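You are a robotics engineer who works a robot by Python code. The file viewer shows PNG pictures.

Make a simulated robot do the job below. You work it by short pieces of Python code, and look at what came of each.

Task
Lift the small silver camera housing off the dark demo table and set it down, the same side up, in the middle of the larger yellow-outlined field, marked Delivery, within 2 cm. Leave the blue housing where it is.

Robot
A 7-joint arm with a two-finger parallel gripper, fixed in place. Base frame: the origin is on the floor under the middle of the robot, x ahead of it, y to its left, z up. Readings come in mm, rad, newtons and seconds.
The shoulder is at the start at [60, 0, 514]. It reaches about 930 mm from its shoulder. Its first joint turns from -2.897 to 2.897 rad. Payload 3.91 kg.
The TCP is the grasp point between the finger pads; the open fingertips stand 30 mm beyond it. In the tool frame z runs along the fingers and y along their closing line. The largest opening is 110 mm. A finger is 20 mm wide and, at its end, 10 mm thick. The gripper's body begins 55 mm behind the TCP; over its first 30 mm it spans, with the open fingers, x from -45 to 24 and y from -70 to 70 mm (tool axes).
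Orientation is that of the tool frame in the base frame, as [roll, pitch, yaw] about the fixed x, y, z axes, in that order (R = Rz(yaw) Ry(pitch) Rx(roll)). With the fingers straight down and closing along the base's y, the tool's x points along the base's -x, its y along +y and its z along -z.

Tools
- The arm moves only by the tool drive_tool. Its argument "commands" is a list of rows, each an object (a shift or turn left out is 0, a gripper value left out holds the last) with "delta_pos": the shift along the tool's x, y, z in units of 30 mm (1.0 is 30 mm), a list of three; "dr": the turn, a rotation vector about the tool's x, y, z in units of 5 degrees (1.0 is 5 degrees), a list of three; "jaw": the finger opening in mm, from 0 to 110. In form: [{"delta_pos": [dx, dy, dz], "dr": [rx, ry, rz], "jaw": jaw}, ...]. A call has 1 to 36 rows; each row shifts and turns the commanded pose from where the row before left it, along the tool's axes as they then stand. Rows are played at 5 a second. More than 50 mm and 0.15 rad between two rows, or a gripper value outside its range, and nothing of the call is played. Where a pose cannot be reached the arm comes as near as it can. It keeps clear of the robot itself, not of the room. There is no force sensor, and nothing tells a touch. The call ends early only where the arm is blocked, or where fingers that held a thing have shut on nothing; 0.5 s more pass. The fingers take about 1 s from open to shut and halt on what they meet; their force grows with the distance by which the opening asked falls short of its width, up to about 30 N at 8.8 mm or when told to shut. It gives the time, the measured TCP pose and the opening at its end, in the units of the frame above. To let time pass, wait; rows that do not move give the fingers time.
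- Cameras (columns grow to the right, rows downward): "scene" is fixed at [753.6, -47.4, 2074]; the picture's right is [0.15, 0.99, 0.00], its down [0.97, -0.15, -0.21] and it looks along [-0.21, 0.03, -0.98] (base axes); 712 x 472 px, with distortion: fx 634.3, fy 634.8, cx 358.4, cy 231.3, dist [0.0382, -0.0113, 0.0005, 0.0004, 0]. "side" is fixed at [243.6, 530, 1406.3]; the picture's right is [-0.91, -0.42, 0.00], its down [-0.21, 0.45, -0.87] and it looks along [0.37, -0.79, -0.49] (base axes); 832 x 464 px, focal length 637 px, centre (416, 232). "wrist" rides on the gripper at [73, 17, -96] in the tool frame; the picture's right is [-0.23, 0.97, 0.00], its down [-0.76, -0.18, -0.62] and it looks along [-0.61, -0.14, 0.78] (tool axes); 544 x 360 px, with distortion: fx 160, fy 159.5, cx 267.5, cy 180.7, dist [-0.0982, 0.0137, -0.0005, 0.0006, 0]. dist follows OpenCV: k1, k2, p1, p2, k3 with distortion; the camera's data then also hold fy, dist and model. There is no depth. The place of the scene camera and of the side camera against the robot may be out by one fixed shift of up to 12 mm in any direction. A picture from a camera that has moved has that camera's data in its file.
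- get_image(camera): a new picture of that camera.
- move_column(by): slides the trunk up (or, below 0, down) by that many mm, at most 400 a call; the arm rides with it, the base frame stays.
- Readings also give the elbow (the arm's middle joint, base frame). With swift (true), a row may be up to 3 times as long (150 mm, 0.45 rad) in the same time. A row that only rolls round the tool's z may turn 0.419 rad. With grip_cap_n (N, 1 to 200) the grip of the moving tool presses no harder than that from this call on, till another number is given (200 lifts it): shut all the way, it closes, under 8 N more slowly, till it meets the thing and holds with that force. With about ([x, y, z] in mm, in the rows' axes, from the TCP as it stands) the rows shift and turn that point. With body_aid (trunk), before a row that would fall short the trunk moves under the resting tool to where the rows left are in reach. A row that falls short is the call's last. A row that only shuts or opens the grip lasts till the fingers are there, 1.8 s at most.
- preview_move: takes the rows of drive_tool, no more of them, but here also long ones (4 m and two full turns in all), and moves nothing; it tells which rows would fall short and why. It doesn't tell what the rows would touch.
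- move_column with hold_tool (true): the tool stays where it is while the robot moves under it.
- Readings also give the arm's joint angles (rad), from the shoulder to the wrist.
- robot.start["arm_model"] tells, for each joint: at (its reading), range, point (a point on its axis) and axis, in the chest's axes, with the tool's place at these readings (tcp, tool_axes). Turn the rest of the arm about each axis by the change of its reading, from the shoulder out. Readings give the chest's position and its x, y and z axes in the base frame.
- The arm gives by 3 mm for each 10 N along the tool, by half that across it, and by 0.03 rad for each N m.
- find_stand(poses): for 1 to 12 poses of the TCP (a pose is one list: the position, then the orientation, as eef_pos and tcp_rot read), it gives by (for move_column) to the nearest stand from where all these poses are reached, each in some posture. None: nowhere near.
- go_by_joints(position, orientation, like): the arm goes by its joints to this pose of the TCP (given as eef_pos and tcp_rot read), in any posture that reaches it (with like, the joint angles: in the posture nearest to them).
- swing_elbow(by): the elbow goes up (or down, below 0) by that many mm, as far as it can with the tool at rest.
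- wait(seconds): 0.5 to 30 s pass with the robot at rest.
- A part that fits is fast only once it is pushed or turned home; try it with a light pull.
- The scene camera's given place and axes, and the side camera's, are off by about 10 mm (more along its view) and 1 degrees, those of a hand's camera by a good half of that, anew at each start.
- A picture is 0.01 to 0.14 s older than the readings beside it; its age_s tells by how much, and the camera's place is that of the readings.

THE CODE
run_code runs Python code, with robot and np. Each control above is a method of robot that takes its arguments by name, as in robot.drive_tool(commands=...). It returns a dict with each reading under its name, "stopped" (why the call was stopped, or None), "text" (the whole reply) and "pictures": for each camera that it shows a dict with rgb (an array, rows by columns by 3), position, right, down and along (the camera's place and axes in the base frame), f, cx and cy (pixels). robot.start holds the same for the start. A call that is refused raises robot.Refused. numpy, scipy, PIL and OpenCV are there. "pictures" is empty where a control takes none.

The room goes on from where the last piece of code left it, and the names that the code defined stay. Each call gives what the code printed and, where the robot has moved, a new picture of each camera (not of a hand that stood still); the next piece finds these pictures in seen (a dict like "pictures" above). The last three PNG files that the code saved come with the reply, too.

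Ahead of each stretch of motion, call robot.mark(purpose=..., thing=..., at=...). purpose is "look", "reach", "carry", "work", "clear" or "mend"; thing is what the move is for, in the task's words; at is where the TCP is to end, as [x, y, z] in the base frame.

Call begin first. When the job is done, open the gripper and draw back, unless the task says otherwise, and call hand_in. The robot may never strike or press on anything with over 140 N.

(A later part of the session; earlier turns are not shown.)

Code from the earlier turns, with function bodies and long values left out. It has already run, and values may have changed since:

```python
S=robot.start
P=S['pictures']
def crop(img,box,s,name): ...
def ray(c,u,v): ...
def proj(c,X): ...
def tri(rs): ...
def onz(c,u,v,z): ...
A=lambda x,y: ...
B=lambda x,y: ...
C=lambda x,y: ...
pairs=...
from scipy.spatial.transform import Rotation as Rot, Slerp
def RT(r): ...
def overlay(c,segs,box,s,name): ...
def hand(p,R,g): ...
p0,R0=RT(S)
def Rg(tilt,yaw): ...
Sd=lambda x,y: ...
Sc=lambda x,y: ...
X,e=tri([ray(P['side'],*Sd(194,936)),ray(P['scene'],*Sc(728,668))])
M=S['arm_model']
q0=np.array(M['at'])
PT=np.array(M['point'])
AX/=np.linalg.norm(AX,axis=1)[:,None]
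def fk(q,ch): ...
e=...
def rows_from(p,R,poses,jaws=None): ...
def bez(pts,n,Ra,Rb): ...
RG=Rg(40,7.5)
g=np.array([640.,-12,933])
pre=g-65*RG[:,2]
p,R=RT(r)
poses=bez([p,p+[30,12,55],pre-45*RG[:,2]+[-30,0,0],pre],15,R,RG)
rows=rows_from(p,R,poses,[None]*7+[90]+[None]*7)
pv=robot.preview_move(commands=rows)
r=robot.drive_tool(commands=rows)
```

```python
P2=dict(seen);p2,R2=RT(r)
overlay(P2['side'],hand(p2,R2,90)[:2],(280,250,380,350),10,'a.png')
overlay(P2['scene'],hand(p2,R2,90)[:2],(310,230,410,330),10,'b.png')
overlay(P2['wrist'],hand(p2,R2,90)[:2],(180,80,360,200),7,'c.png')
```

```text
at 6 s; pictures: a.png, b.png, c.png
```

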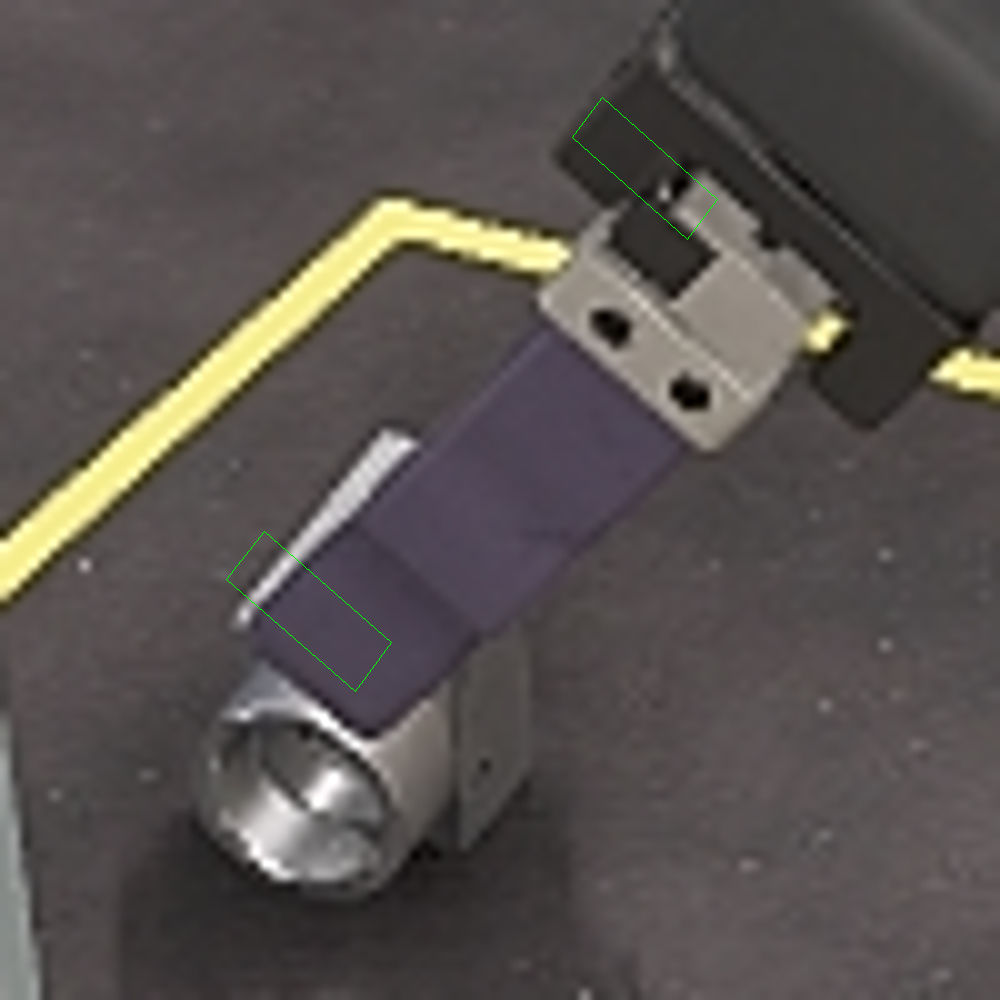

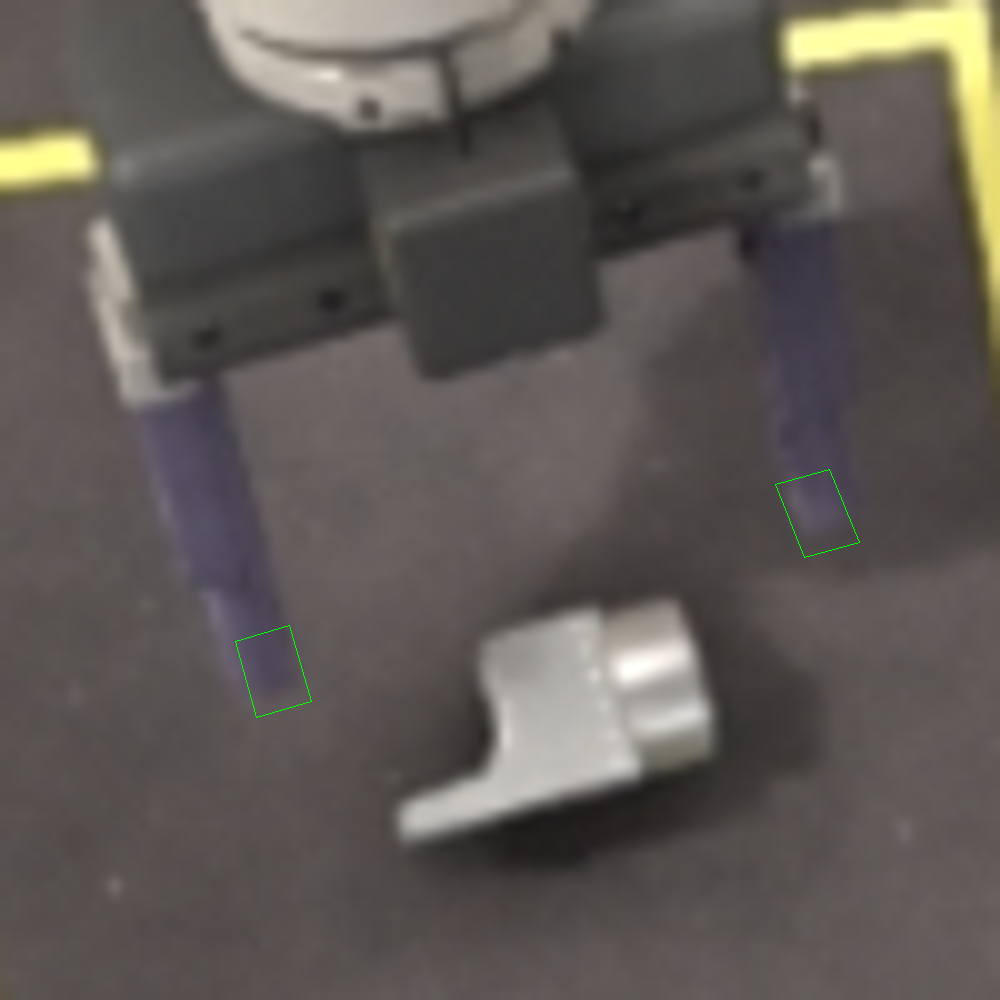

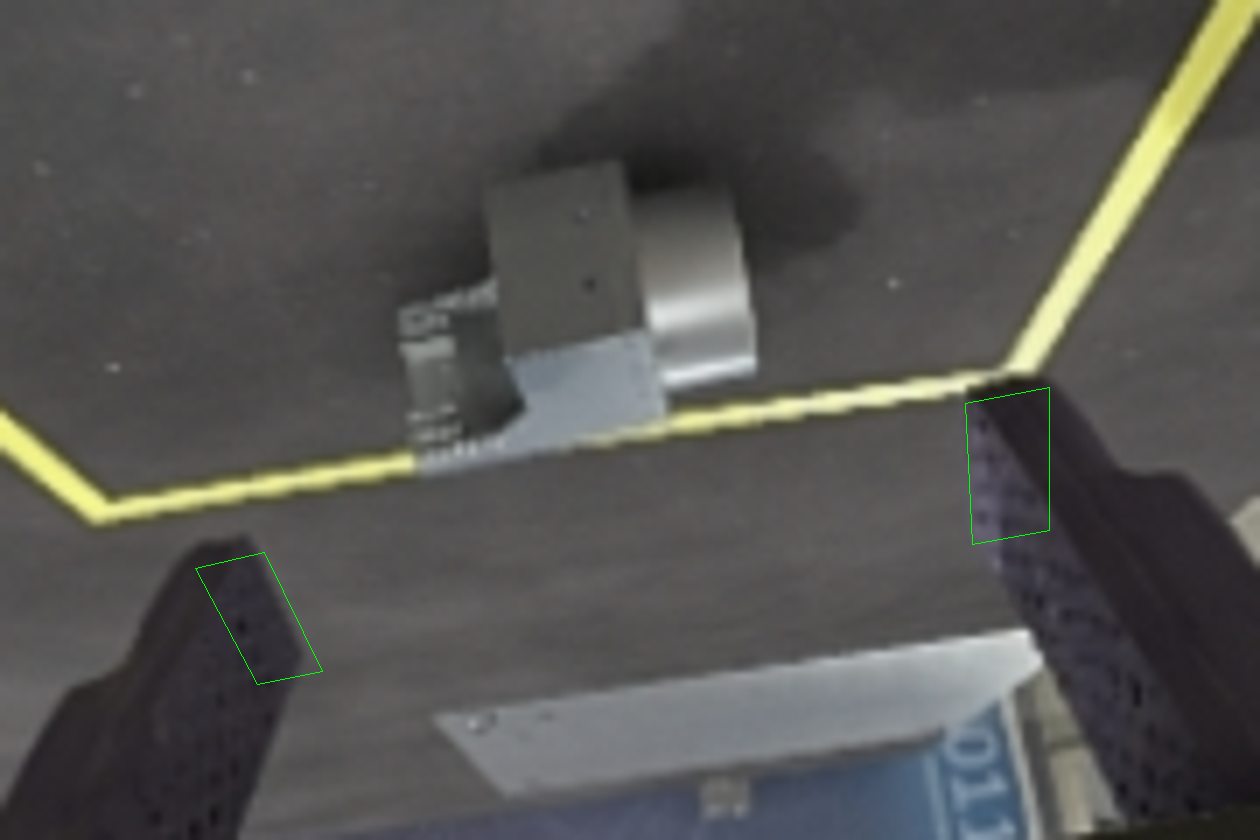

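```python
from scipy.optimize import least_squares
a2=lambda x,y:(280+x/10-.5,250+y/10-.5)
b2=lambda x,y:(310+x/10-.5,230+y/10-.5)
w2=lambda x,y:(180+x/7-.5,80+y/7-.5)
h14=lambda x,y:(335+x/14-.5,275+y/14-.5)
def adj(c,d,R=np.eye(3)):
    c=dict(c);Q=Rot.from_rotvec(R@d[3:6],degrees=True).as_matrix()
    c['position']=c['position']+R@d[:3]
    for k in('right','down','along'):c[k]=Q@c[k]
    return c
# x: scene6, side6, wrist6, tablez, field(cx,cy,yaw,a,b), housing(x,y,yaw,w,h,Lb,Lt,Ll)
x0=np.r_[np.zeros(18),898,620,-22,0,101,111,640,-2,7,15,30,21,44,15]
def Fp(x,s,t):
    return np.array([x[19],x[20],x[18]])+Rot.from_euler('z',x[21],degrees=True).apply([s*x[22],t*x[23],0])
def Hp(x,lat,lon,z):
    return np.array([x[24],x[25],x[18]])+Rot.from_euler('z',x[26],degrees=True).apply([lat,lon,z])
def obs(x):
    sc=adj(P['scene'],x[0:6]);sd=adj(P['side'],x[6:12]);wr=adj(P2['wrist'],x[12:18],R2)
    w,h,Lb,Lt,Ll=x[27:32];O=[]
    for k,X in{'f_nr':Fp(x,-1,-1),'f_nl':Fp(x,-1,1),'f_fl':Fp(x,1,1),'f_fr':Fp(x,1,-1),'h_front_near':Hp(x,-w,0,h),'h_front_far':Hp(x,w,0,h),'h_back_near':Hp(x,-w,-Lb,h),'h_tail_far':Hp(x,w,-Lt,h)}.items():
        O+=[(sc,X,pairs[k][0],.4),(sd,X,pairs[k][1],.5)]
    T=lambda *v:p2+R2@np.array(v)
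    O+=[(sd,T(-10,55,30),a2(243,632),.5),(sd,T(10,55,30),a2(374,745),.5),
        (sc,T(-10,50,30),b2(832,528),.6),(sc,T(-10,-50,30),b2(268,693),.6),
        (wr,T(10,45,30),w2(963,388),.8),(wr,T(10,55,30),w2(1045,372),1),(wr,T(-10,45,30),w2(972,535),1),
        (wr,T(10,-45,30),w2(250,533),.8),(wr,T(10,-55,30),w2(190,546),1),(wr,T(-10,-45,30),w2(312,662),1),
        (wr,Hp(x,-w,0,0),w2(621,160),.5),(wr,Hp(x,-w,-Lb,0),w2(487,187),.5),(wr,Hp(x,-w,0,h),w2(643,330),.5),(wr,Hp(x,-w,-Lb,h),w2(507,358),.5),
        (wr,Hp(x,w,0,h),w2(669,422),.7),(wr,Hp(x,w,-Lt,h),w2(422,478),.7),(wr,Fp(x,1,-1),w2(95,526),.5),(wr,Fp(x,1,1),w2(1030,378),1),
        (sd,Hp(x,-w,0,0),C(555,660),.6),(sc,Hp(x,0,Ll,h-1),h14(628,312),.4),(wr,Hp(x,-12,Ll,22),w2(746,275),.7),(sd,Hp(x,0,Ll,h/2),C(358,597),.7),
        (sd,p0+[10,65,-30],Sd(194,936),1),(sc,p0+[10,65,-30],Sc(728,668),1),
        (sd,p0+[0,0,205],Sd(379,190),1.5),(sc,p0+[0,0,205],Sc(357,312),1.5)]
    return O
def res(x):
    return np.r_[np.concatenate([(proj(c,X)[0]-uv)/s for c,X,uv,s in obs(x)]),x[:18]/np.r_[[10]*3,[.8]*3,[10]*3,[.8]*3,[4]*3,[.5]*3]]
sol=least_squares(res,x0);xs=sol.x
sig=np.sqrt(np.diag(np.linalg.inv(sol.jac.T@sol.jac)))
print(xs[:18]);print(xs[18:]);print(sig[18:]);print(sol.fun)
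print('mid',Hp(xs,0,(xs[31]-xs[30])/2,15))
```

```text
[ -9.2  -3.6 -18.6   0.2  -0.5  -0.3   2.5  -9.4  -2.9  -0.1  -0.4   0.3
  -2.7  -0.1  -0.2  -0.1   0.2  -0.2]
[899.4 616.1 -24.   -0.   99.1 108.5 637.   -5.2   6.8  15.2  28.9  20.1
  43.2  14.9]
[0.6 0.6 0.5 0.2 0.4 0.4 0.5 0.4 0.6 0.2 0.4 0.4 0.6 0.5]
[ 0.2  0.2  0.4 -0.2 -0.   0.2  0.2 -0.4  0.5  0.1 -0.1 -0.1 -0.4 -0.3
 -0.2  0.1 -1.   0.7 -1.1  0.5  0.4  0.5 -0.5 -0.8  0.4  0.4  0.   0.6
  0.1 -0.7  0.1 -0.2  0.2  0.   0.2  0.1 -0.4 -0.3  0.9 -0.4 -0.2 -0.2
  0.1 -0.2 -0.5 -0.6  0.7  0.7 -0.8  1.   0.1 -0.4 -0.9 -0.6 -0.4  0.5
  1.2 -0.3  0.1  0.3  0.5  0.4 -0.3 -0.5  0.2 -0.8  0.1  0.7  1.4 -0.3
 -0.6 -1.  -0.   0.4 -0.   0.8 -0.5  0.2  0.7  0.6 -0.1  0.2 -0.6  0.3
 -0.9 -0.4 -1.9  0.3 -0.7 -0.3  0.3 -0.9 -0.3 -0.1 -0.4  0.4 -0.7 -0.
 -0.1 -0.2  0.4 -0.4]
mid [638.7 -19.3 914.4]
at 6 s; pictures: none, as the robot has not moved
```

```python
RG=Rg(40,7.0)
tip=Hp(xs,16,(xs[31]-xs[30])/2,11.5)
g=tip-30*RG[:,2];print(g)
poses=bez([p2,g],7,R2,RG)
rows=rows_from(p2,R2,poses)
pv=robot.preview_move(commands=rows);print(pv['text'])
if pv['text']=='every row is in reach':
    robot.mark(purpose='reach',thing='small silver camera housing',at=[float(v) for v in g])
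    r=robot.drive_tool(commands=rows);print(r['text'],r['stopped'])
    P3={c:robot.get_image(camera=c)['pictures'][c] for c in('scene','side','wrist')};p3,R3=RT(r)
    overlay(P3['side'],[],(260,260,360,360),9,'a.png')
    overlay(P3['scene'],[],(315,250,415,350),9,'b.png')
    overlay(P3['wrist'],[],(170,100,380,230),6,'c.png')
```

```text
[635.4 -19.7 933.9]
every row is in reach
time_s: 7.6
eef_pos: [636.3, -18.9, 934.7]
tcp_rot: [3.139, 0.695, -3.02]
finger_gap: 89.9
joint angles: [0.073, 0.204, -0.009, 1.182, 0.154, 1.075, -0.229]
elbow: [173.0, -12.6, 992.9]
joints allow a turn about the tool's z of: [3.316, -2.793]
trunk travel left (down, up): [-187.0, 3.0]
chest position: [1.1, 0.8, 633.1]
chest axes: [[1.0, 0.0, -0.0019], [0.0, 1.0, -0.0009], [0.0019, 0.0009, 1.0]] None
at 8 s; pictures: scene, wrist, side, a.png, b.png, c.png
```

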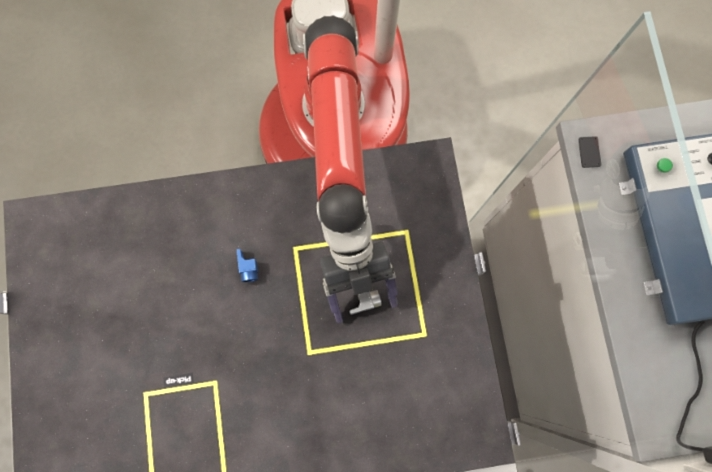

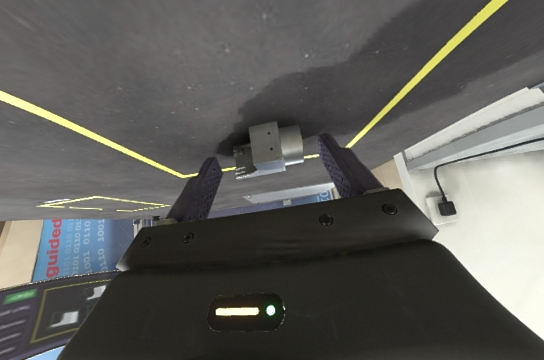

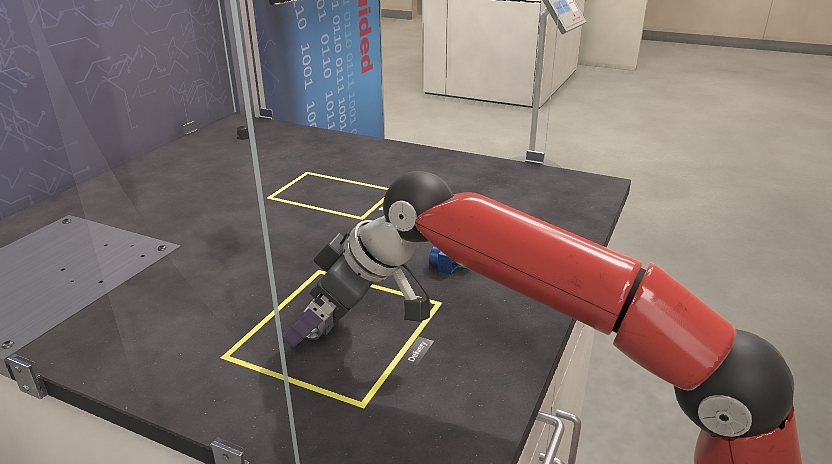

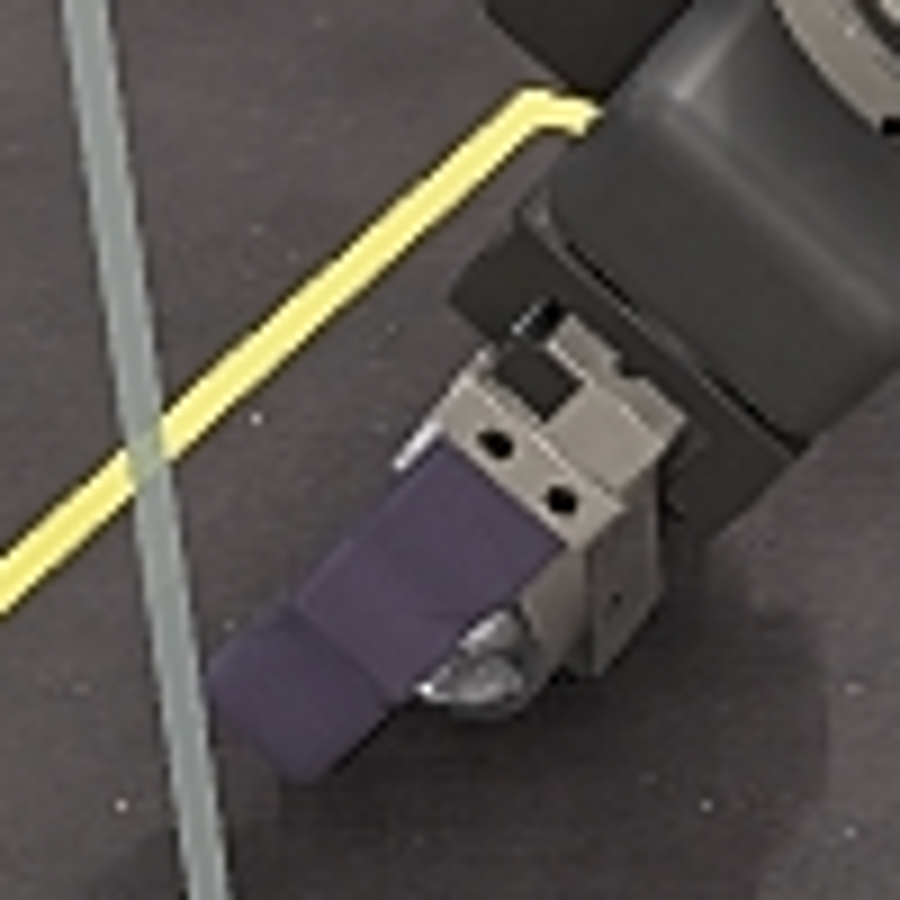

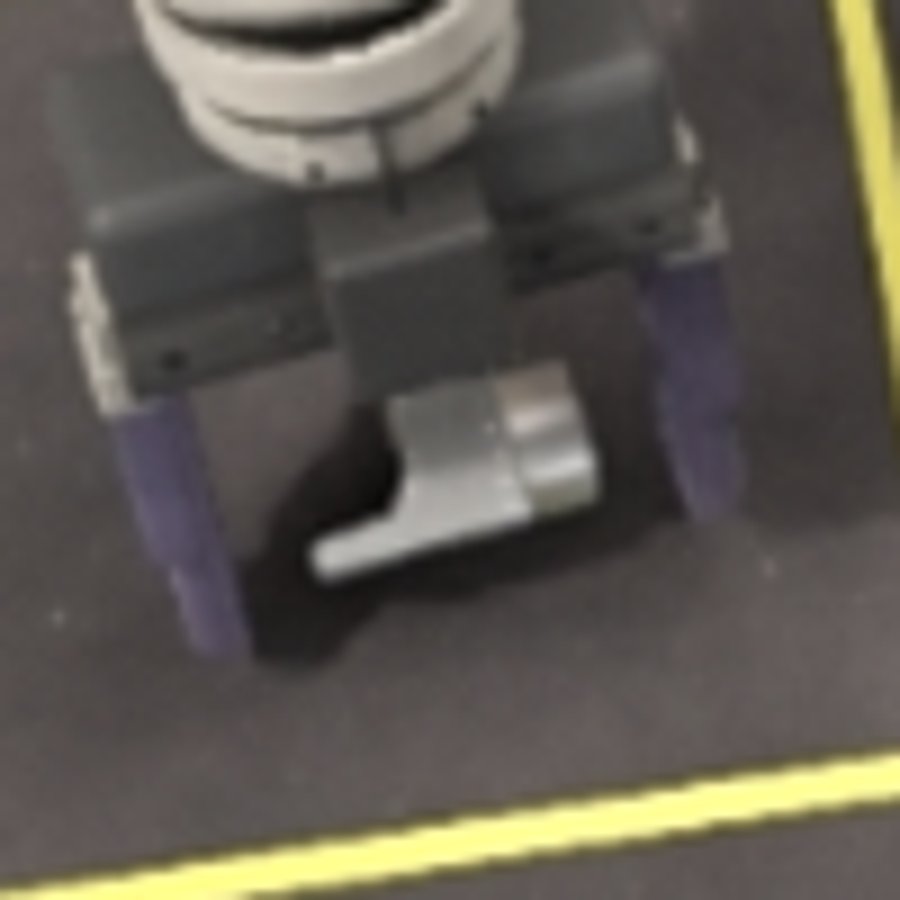

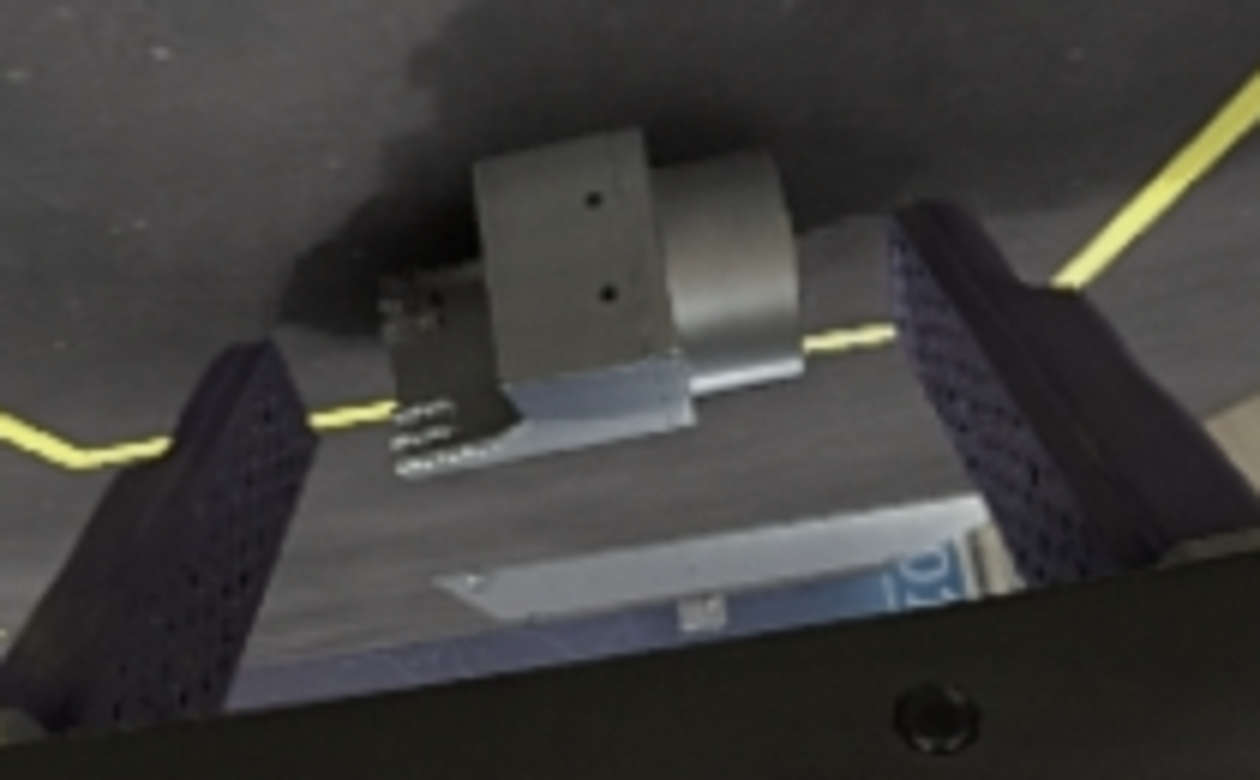

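```python
r=robot.drive_tool(commands=[{'jaw':0}],grip_cap_n=18);print(r['text'],r['stopped'])
P4={c:robot.get_image(camera=c)['pictures'][c] for c in('scene','side','wrist')};p4,R4=RT(r)
overlay(P4['side'],[],(260,260,360,360),7,'a.png')
overlay(P4['scene'],[],(315,250,415,350),7,'b.png')
overlay(P4['wrist'],[],(170,100,380,230),6,'c.png')
```

```text
time_s: 9.4
eef_pos: [637.7, -19.1, 933.7]
tcp_rot: [3.139, 0.695, -3.022]
finger_gap: 57.3
joint angles: [0.073, 0.204, -0.009, 1.18, 0.154, 1.073, -0.23]
elbow: [173.0, -12.6, 992.9]
joints allow a turn about the tool's z of: [3.316, -2.793]
trunk travel left (down, up): [-187.0, 3.0]
chest position: [1.1, 0.8, 633.1]
chest axes: [[1.0, 0.0, -0.002], [0.0, 1.0, -0.0009], [0.002, 0.0009, 1.0]] None
at 9 s; pictures: scene, wrist, side, a.png, b.png, c.png
```

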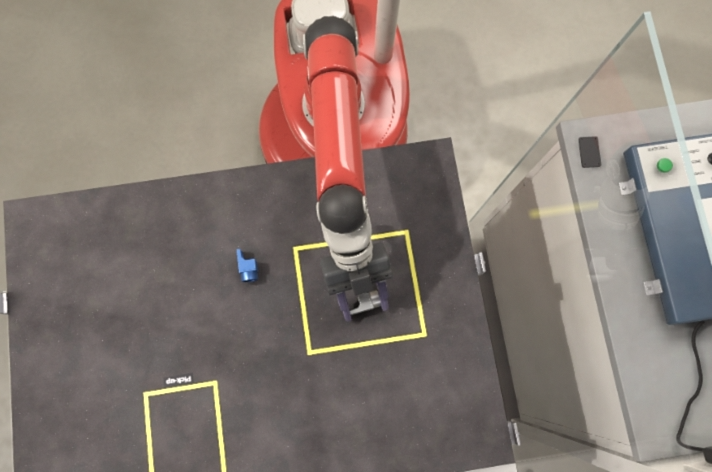

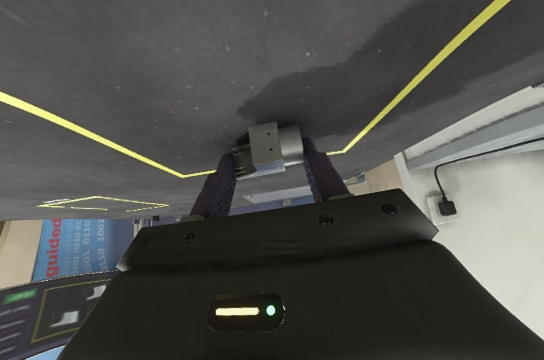

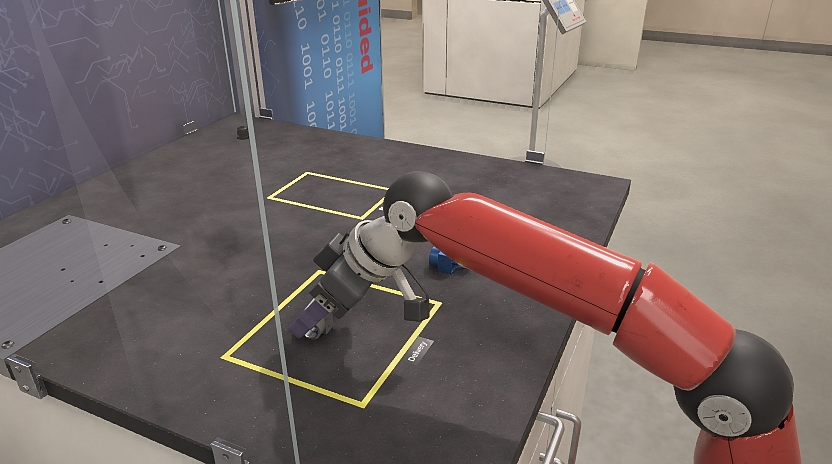

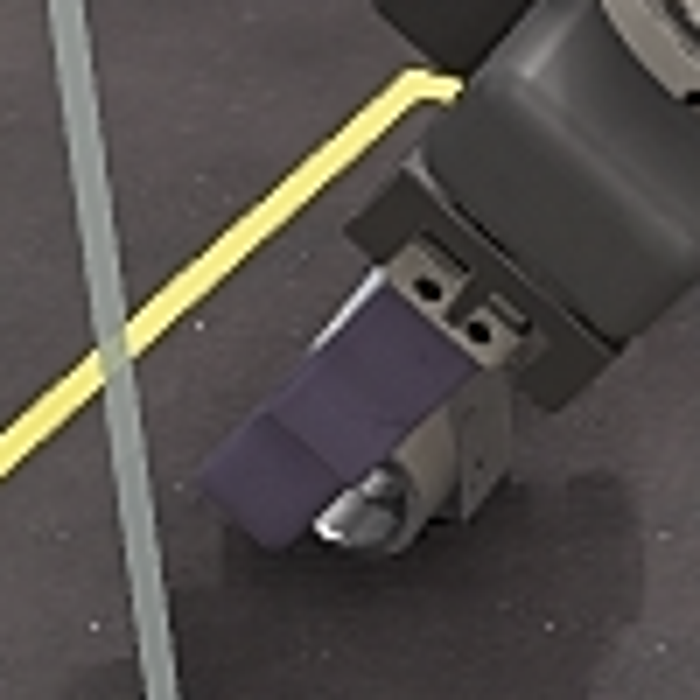

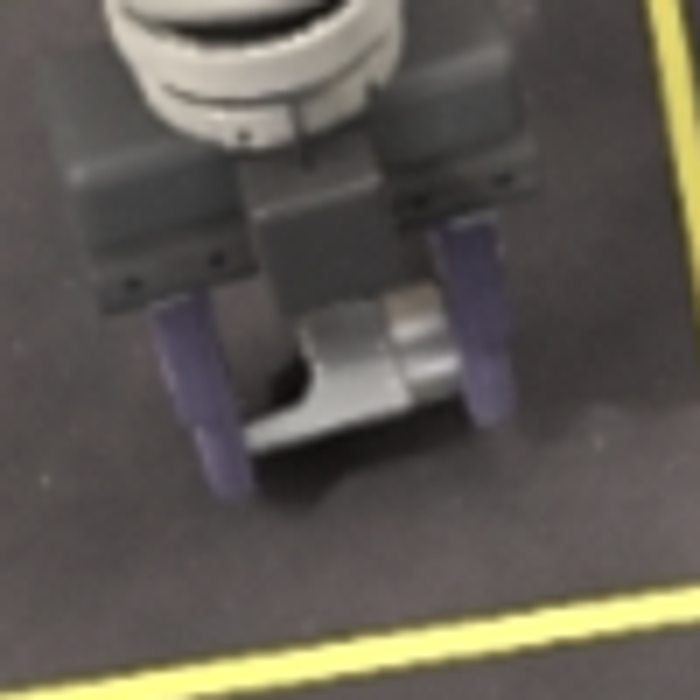

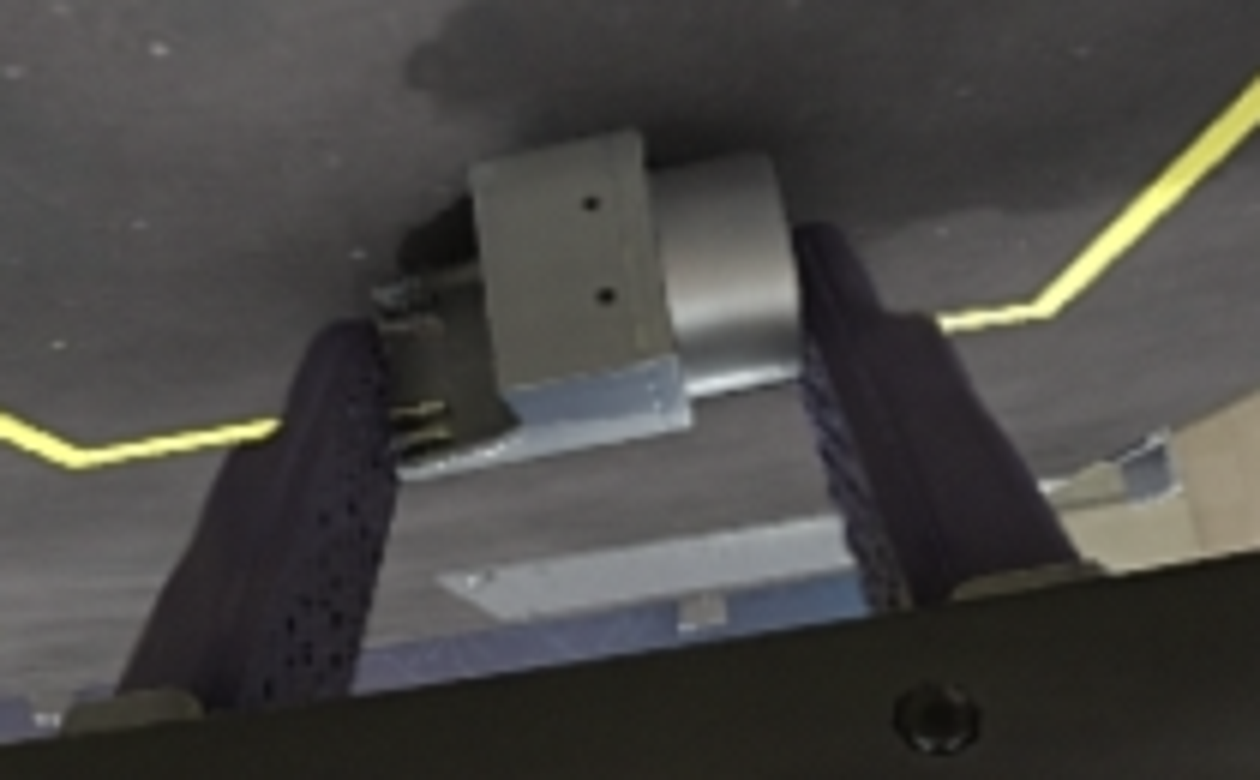

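```python
D=np.array([-23.2,-6.2,0]);up=np.array([0,0,60.])
poses=bez([p4,p4+[0,0,45],p4+D+up],7,R4,R4)
rows=rows_from(p4,R4,poses)
pv=robot.preview_move(commands=rows);print(pv['text'])
if pv['text']=='every row is in reach':
    robot.mark(purpose='carry',thing='small silver camera housing',at=[float(v) for v in p4+D])
    r=robot.drive_tool(commands=rows);print(r['text'],r['stopped'])
    P5={c:robot.get_image(camera=c)['pictures'][c] for c in('scene','side','wrist')};p5,R5=RT(r)
    overlay(P5['side'],[],(260,240,380,360),6,'a.png')
    overlay(P5['wrist'],[],(170,100,380,230),6,'c.png')
```

```text
every row is in reach
time_s: 11.2
eef_pos: [613.4, -26.0, 993.0]
tcp_rot: [3.141, 0.698, -3.021]
finger_gap: 57.3
joint angles: [0.091, 0.204, -0.016, 0.997, 0.159, 1.257, -0.222]
elbow: [173.1, -12.0, 990.2]
joints allow a turn about the tool's z of: [3.316, -2.793]
trunk travel left (down, up): [-187.0, 3.0]
chest position: [1.1, 0.8, 633.1]
chest axes: [[1.0, 0.0, -0.0018], [0.0, 1.0, -0.0009], [0.0018, 0.0009, 1.0]] None
at 11 s; pictures: scene, wrist, side, a.png, c.png
```

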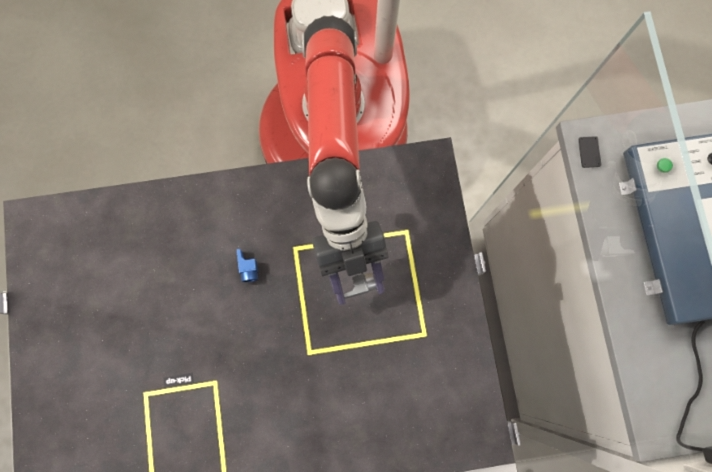

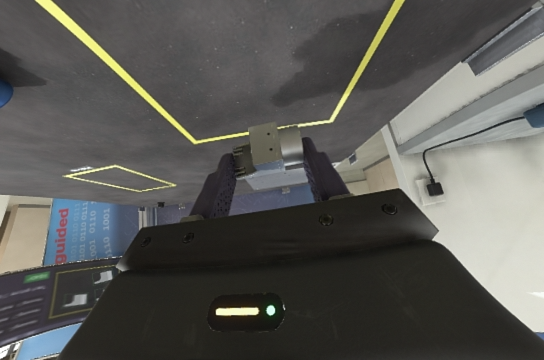

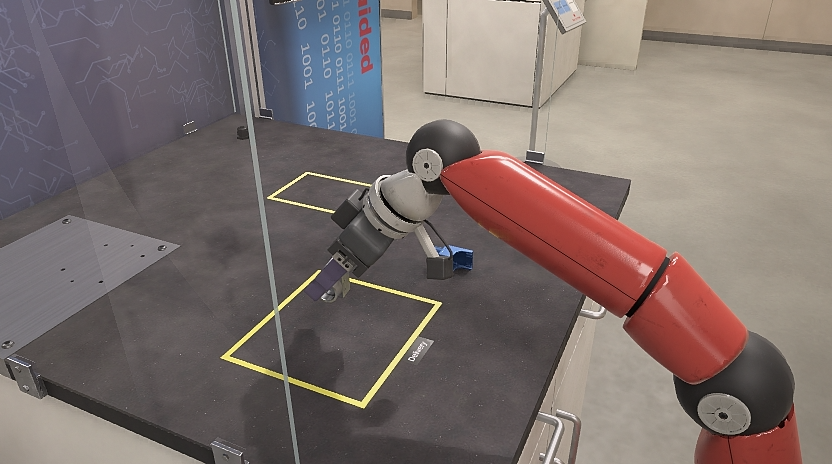

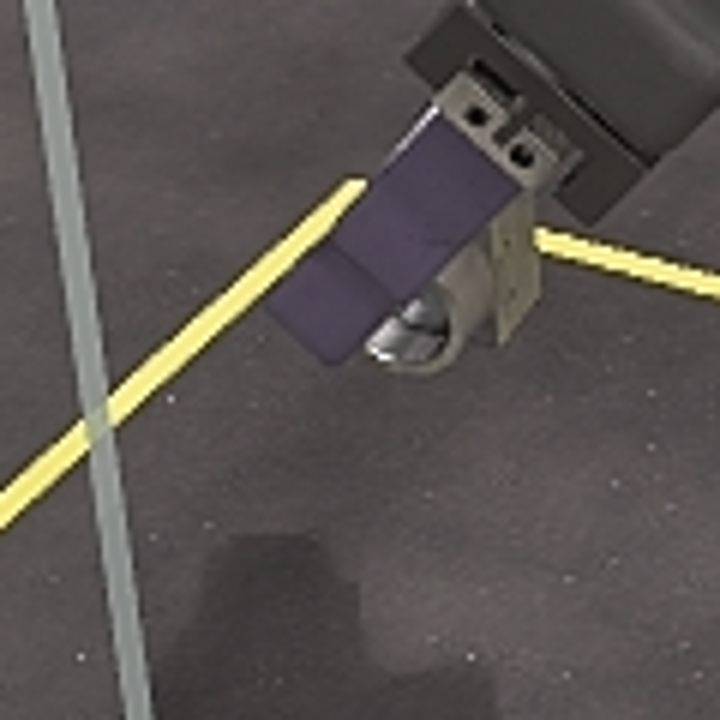

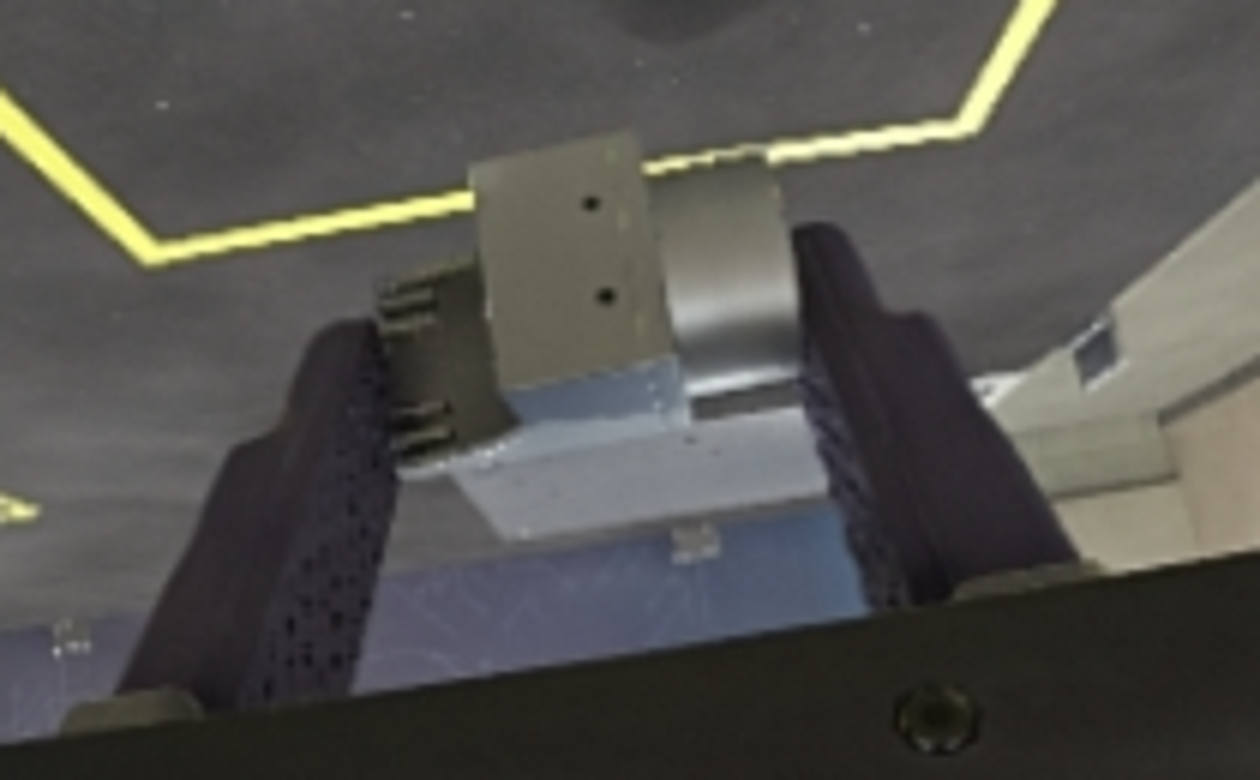

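```python
poses=bez([p5,p5+[0,0,-60.5]],8,R5,R5)
r=robot.drive_tool(commands=rows_from(p5,R5,poses));print(r['text'],r['stopped'])
P6={c:robot.get_image(camera=c)['pictures'][c] for c in('scene','side','wrist')};p6,R6=RT(r)
overlay(P6['side'],[],(270,260,370,360),7,'a.png')
overlay(adj(P6['scene'],xs[:6]),[[Fp(xs,0,0)+[0,0,29]]],(285,220,435,365),6,'b.png')
overlay(P6['wrist'],[],(170,100,380,230),6,'c.png')
```

```text
time_s: 13.1
eef_pos: [612.4, -24.2, 933.6]
tcp_rot: [3.137, 0.7, -3.021]
finger_gap: 57.3
joint angles: [0.091, 0.133, -0.012, 1.276, 0.171, 1.051, -0.255]
elbow: [145.7, -7.2, 999.1]
joints allow a turn about the tool's z of: [3.316, -2.793]
trunk travel left (down, up): [-187.0, 3.0]
chest position: [0.9, 0.8, 633.1]
chest axes: [[1.0, 0.0, -0.0016], [0.0, 1.0, -0.0009], [0.0016, 0.0009, 1.0]] None
at 13 s; pictures: scene, wrist, side, a.png, b.png, c.png
```

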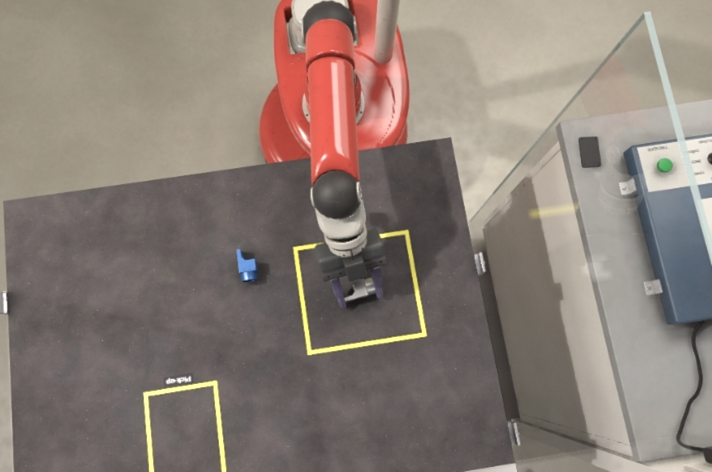

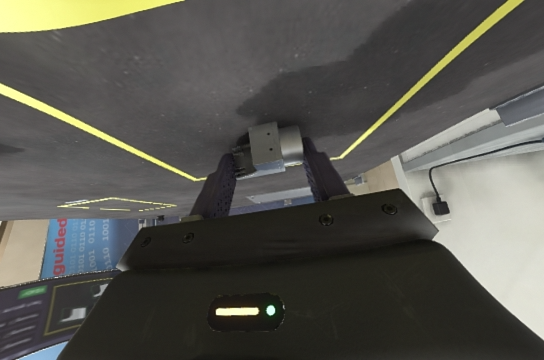

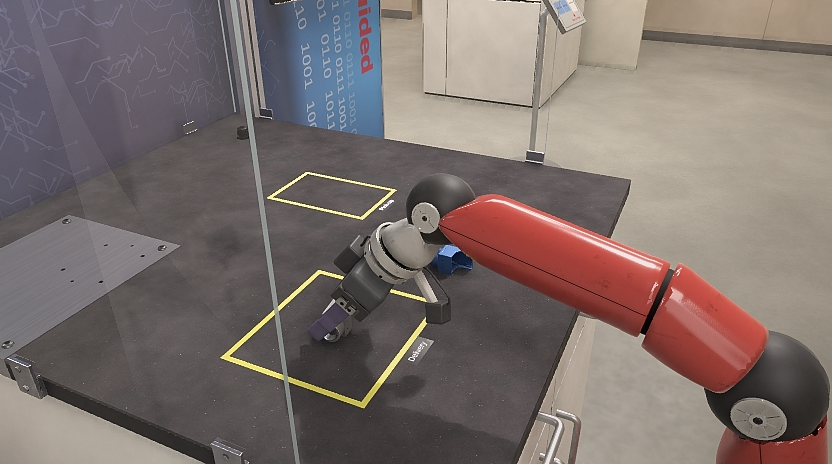

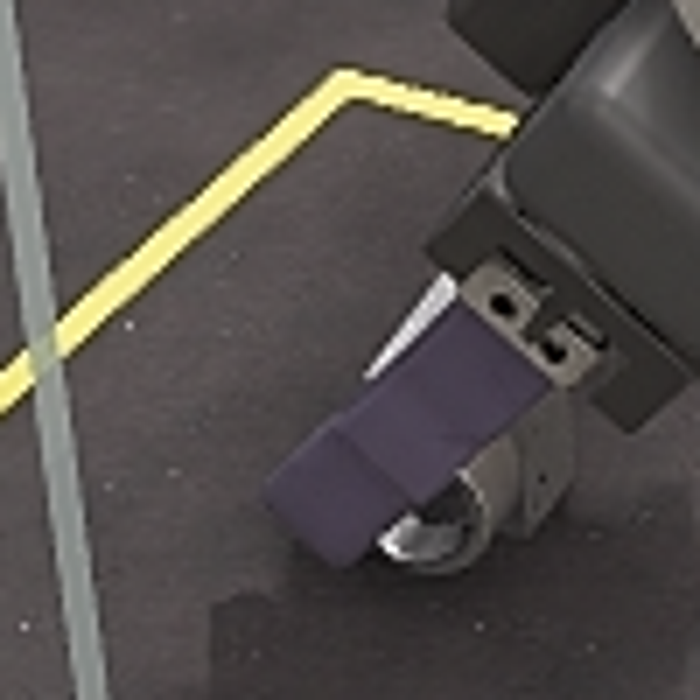

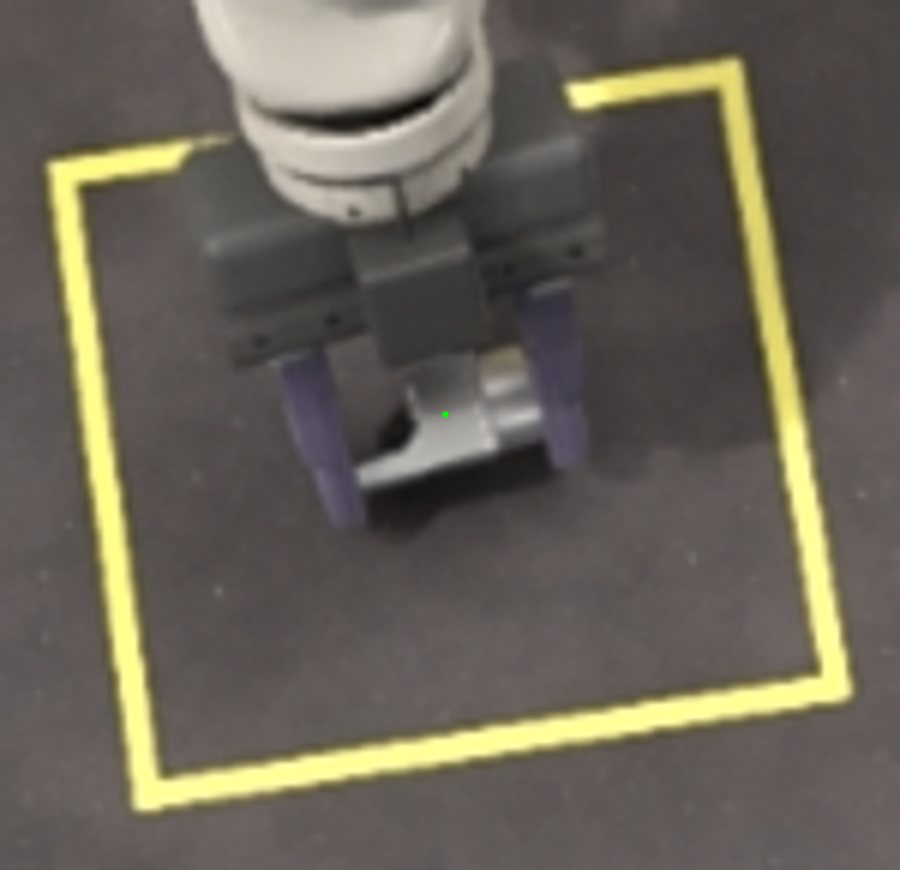

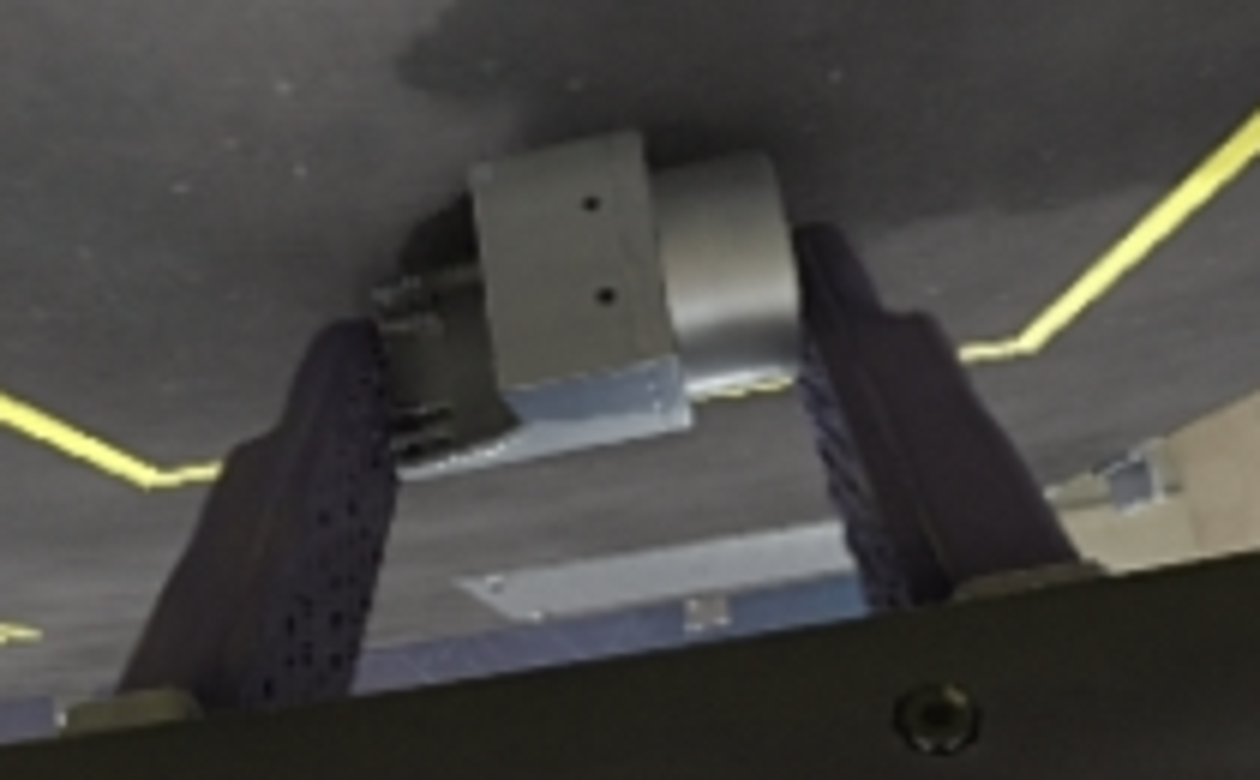

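```python
end=p6-130*R6[:,2]+[-15,0,0]
poses=bez([p6,p6-70*R6[:,2],end],8,R6,R6)
rows=[{'jaw':90}]+rows_from(p6,R6,poses)
pv=robot.preview_move(commands=rows);print(pv['text'])
if pv['text']=='every row is in reach':
    robot.mark(purpose='clear',thing='small silver camera housing',at=[float(v) for v in end])
    r=robot.drive_tool(commands=rows);print(r['text'],r['stopped'])
    P7={c:robot.get_image(camera=c)['pictures'][c] for c in('scene','side','wrist')}
    overlay(adj(P7['side'],xs[6:12]),[[Fp(xs,0,0)+[0,0,29]]],(210,230,490,420),4,'a.png')
    sc=adj(P7['scene'],xs[:6])
    overlay(sc,[[Fp(xs,0,0)+[0,0,29]]],(220,210,450,370),5,'b.png')
    for nm,Q in(('before',P),('after',P7)):
        im=Q['scene']['rgb'].astype(float)
        v,u=np.nonzero(im[272:325,335:395].min(2)>140)
        print(nm,'silver off middle',onz(sc,u.mean()+335,v.mean()+272,xs[18]+27)[:2]-xs[19:21],len(u))
        b=im[240:290,225:270];v,u=np.nonzero(b[...,2]-b[...,0]>40);print('  blue px',u.mean(),v.mean())
```

```text
every row is in reach
time_s: 15.7
eef_pos: [516.3, -35.8, 1033.2]
tcp_rot: [3.139, 0.7, -3.021]
finger_gap: 90.5
joint angles: [0.124, -0.017, -0.038, 1.145, 0.188, 1.339, -0.262]
elbow: [88.6, -5.5, 1009.8]
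joints allow a turn about the tool's z of: [3.142, -2.618]
trunk travel left (down, up): [-187.0, 3.0]
chest position: [0.5, 0.8, 633.1]
chest axes: [[1.0, 0.0, -0.001], [0.0, 1.0, -0.0009], [0.001, 0.0009, 1.0]] None
before silver off middle [23.  10.6] 376
  blue px 21.1002331002331 26.80885780885781
after silver off middle [-0.2  4.1] 361
  blue px 21.026128266033254 26.86935866983373
at 16 s; pictures: scene, wrist, side, a.png, b.png
```

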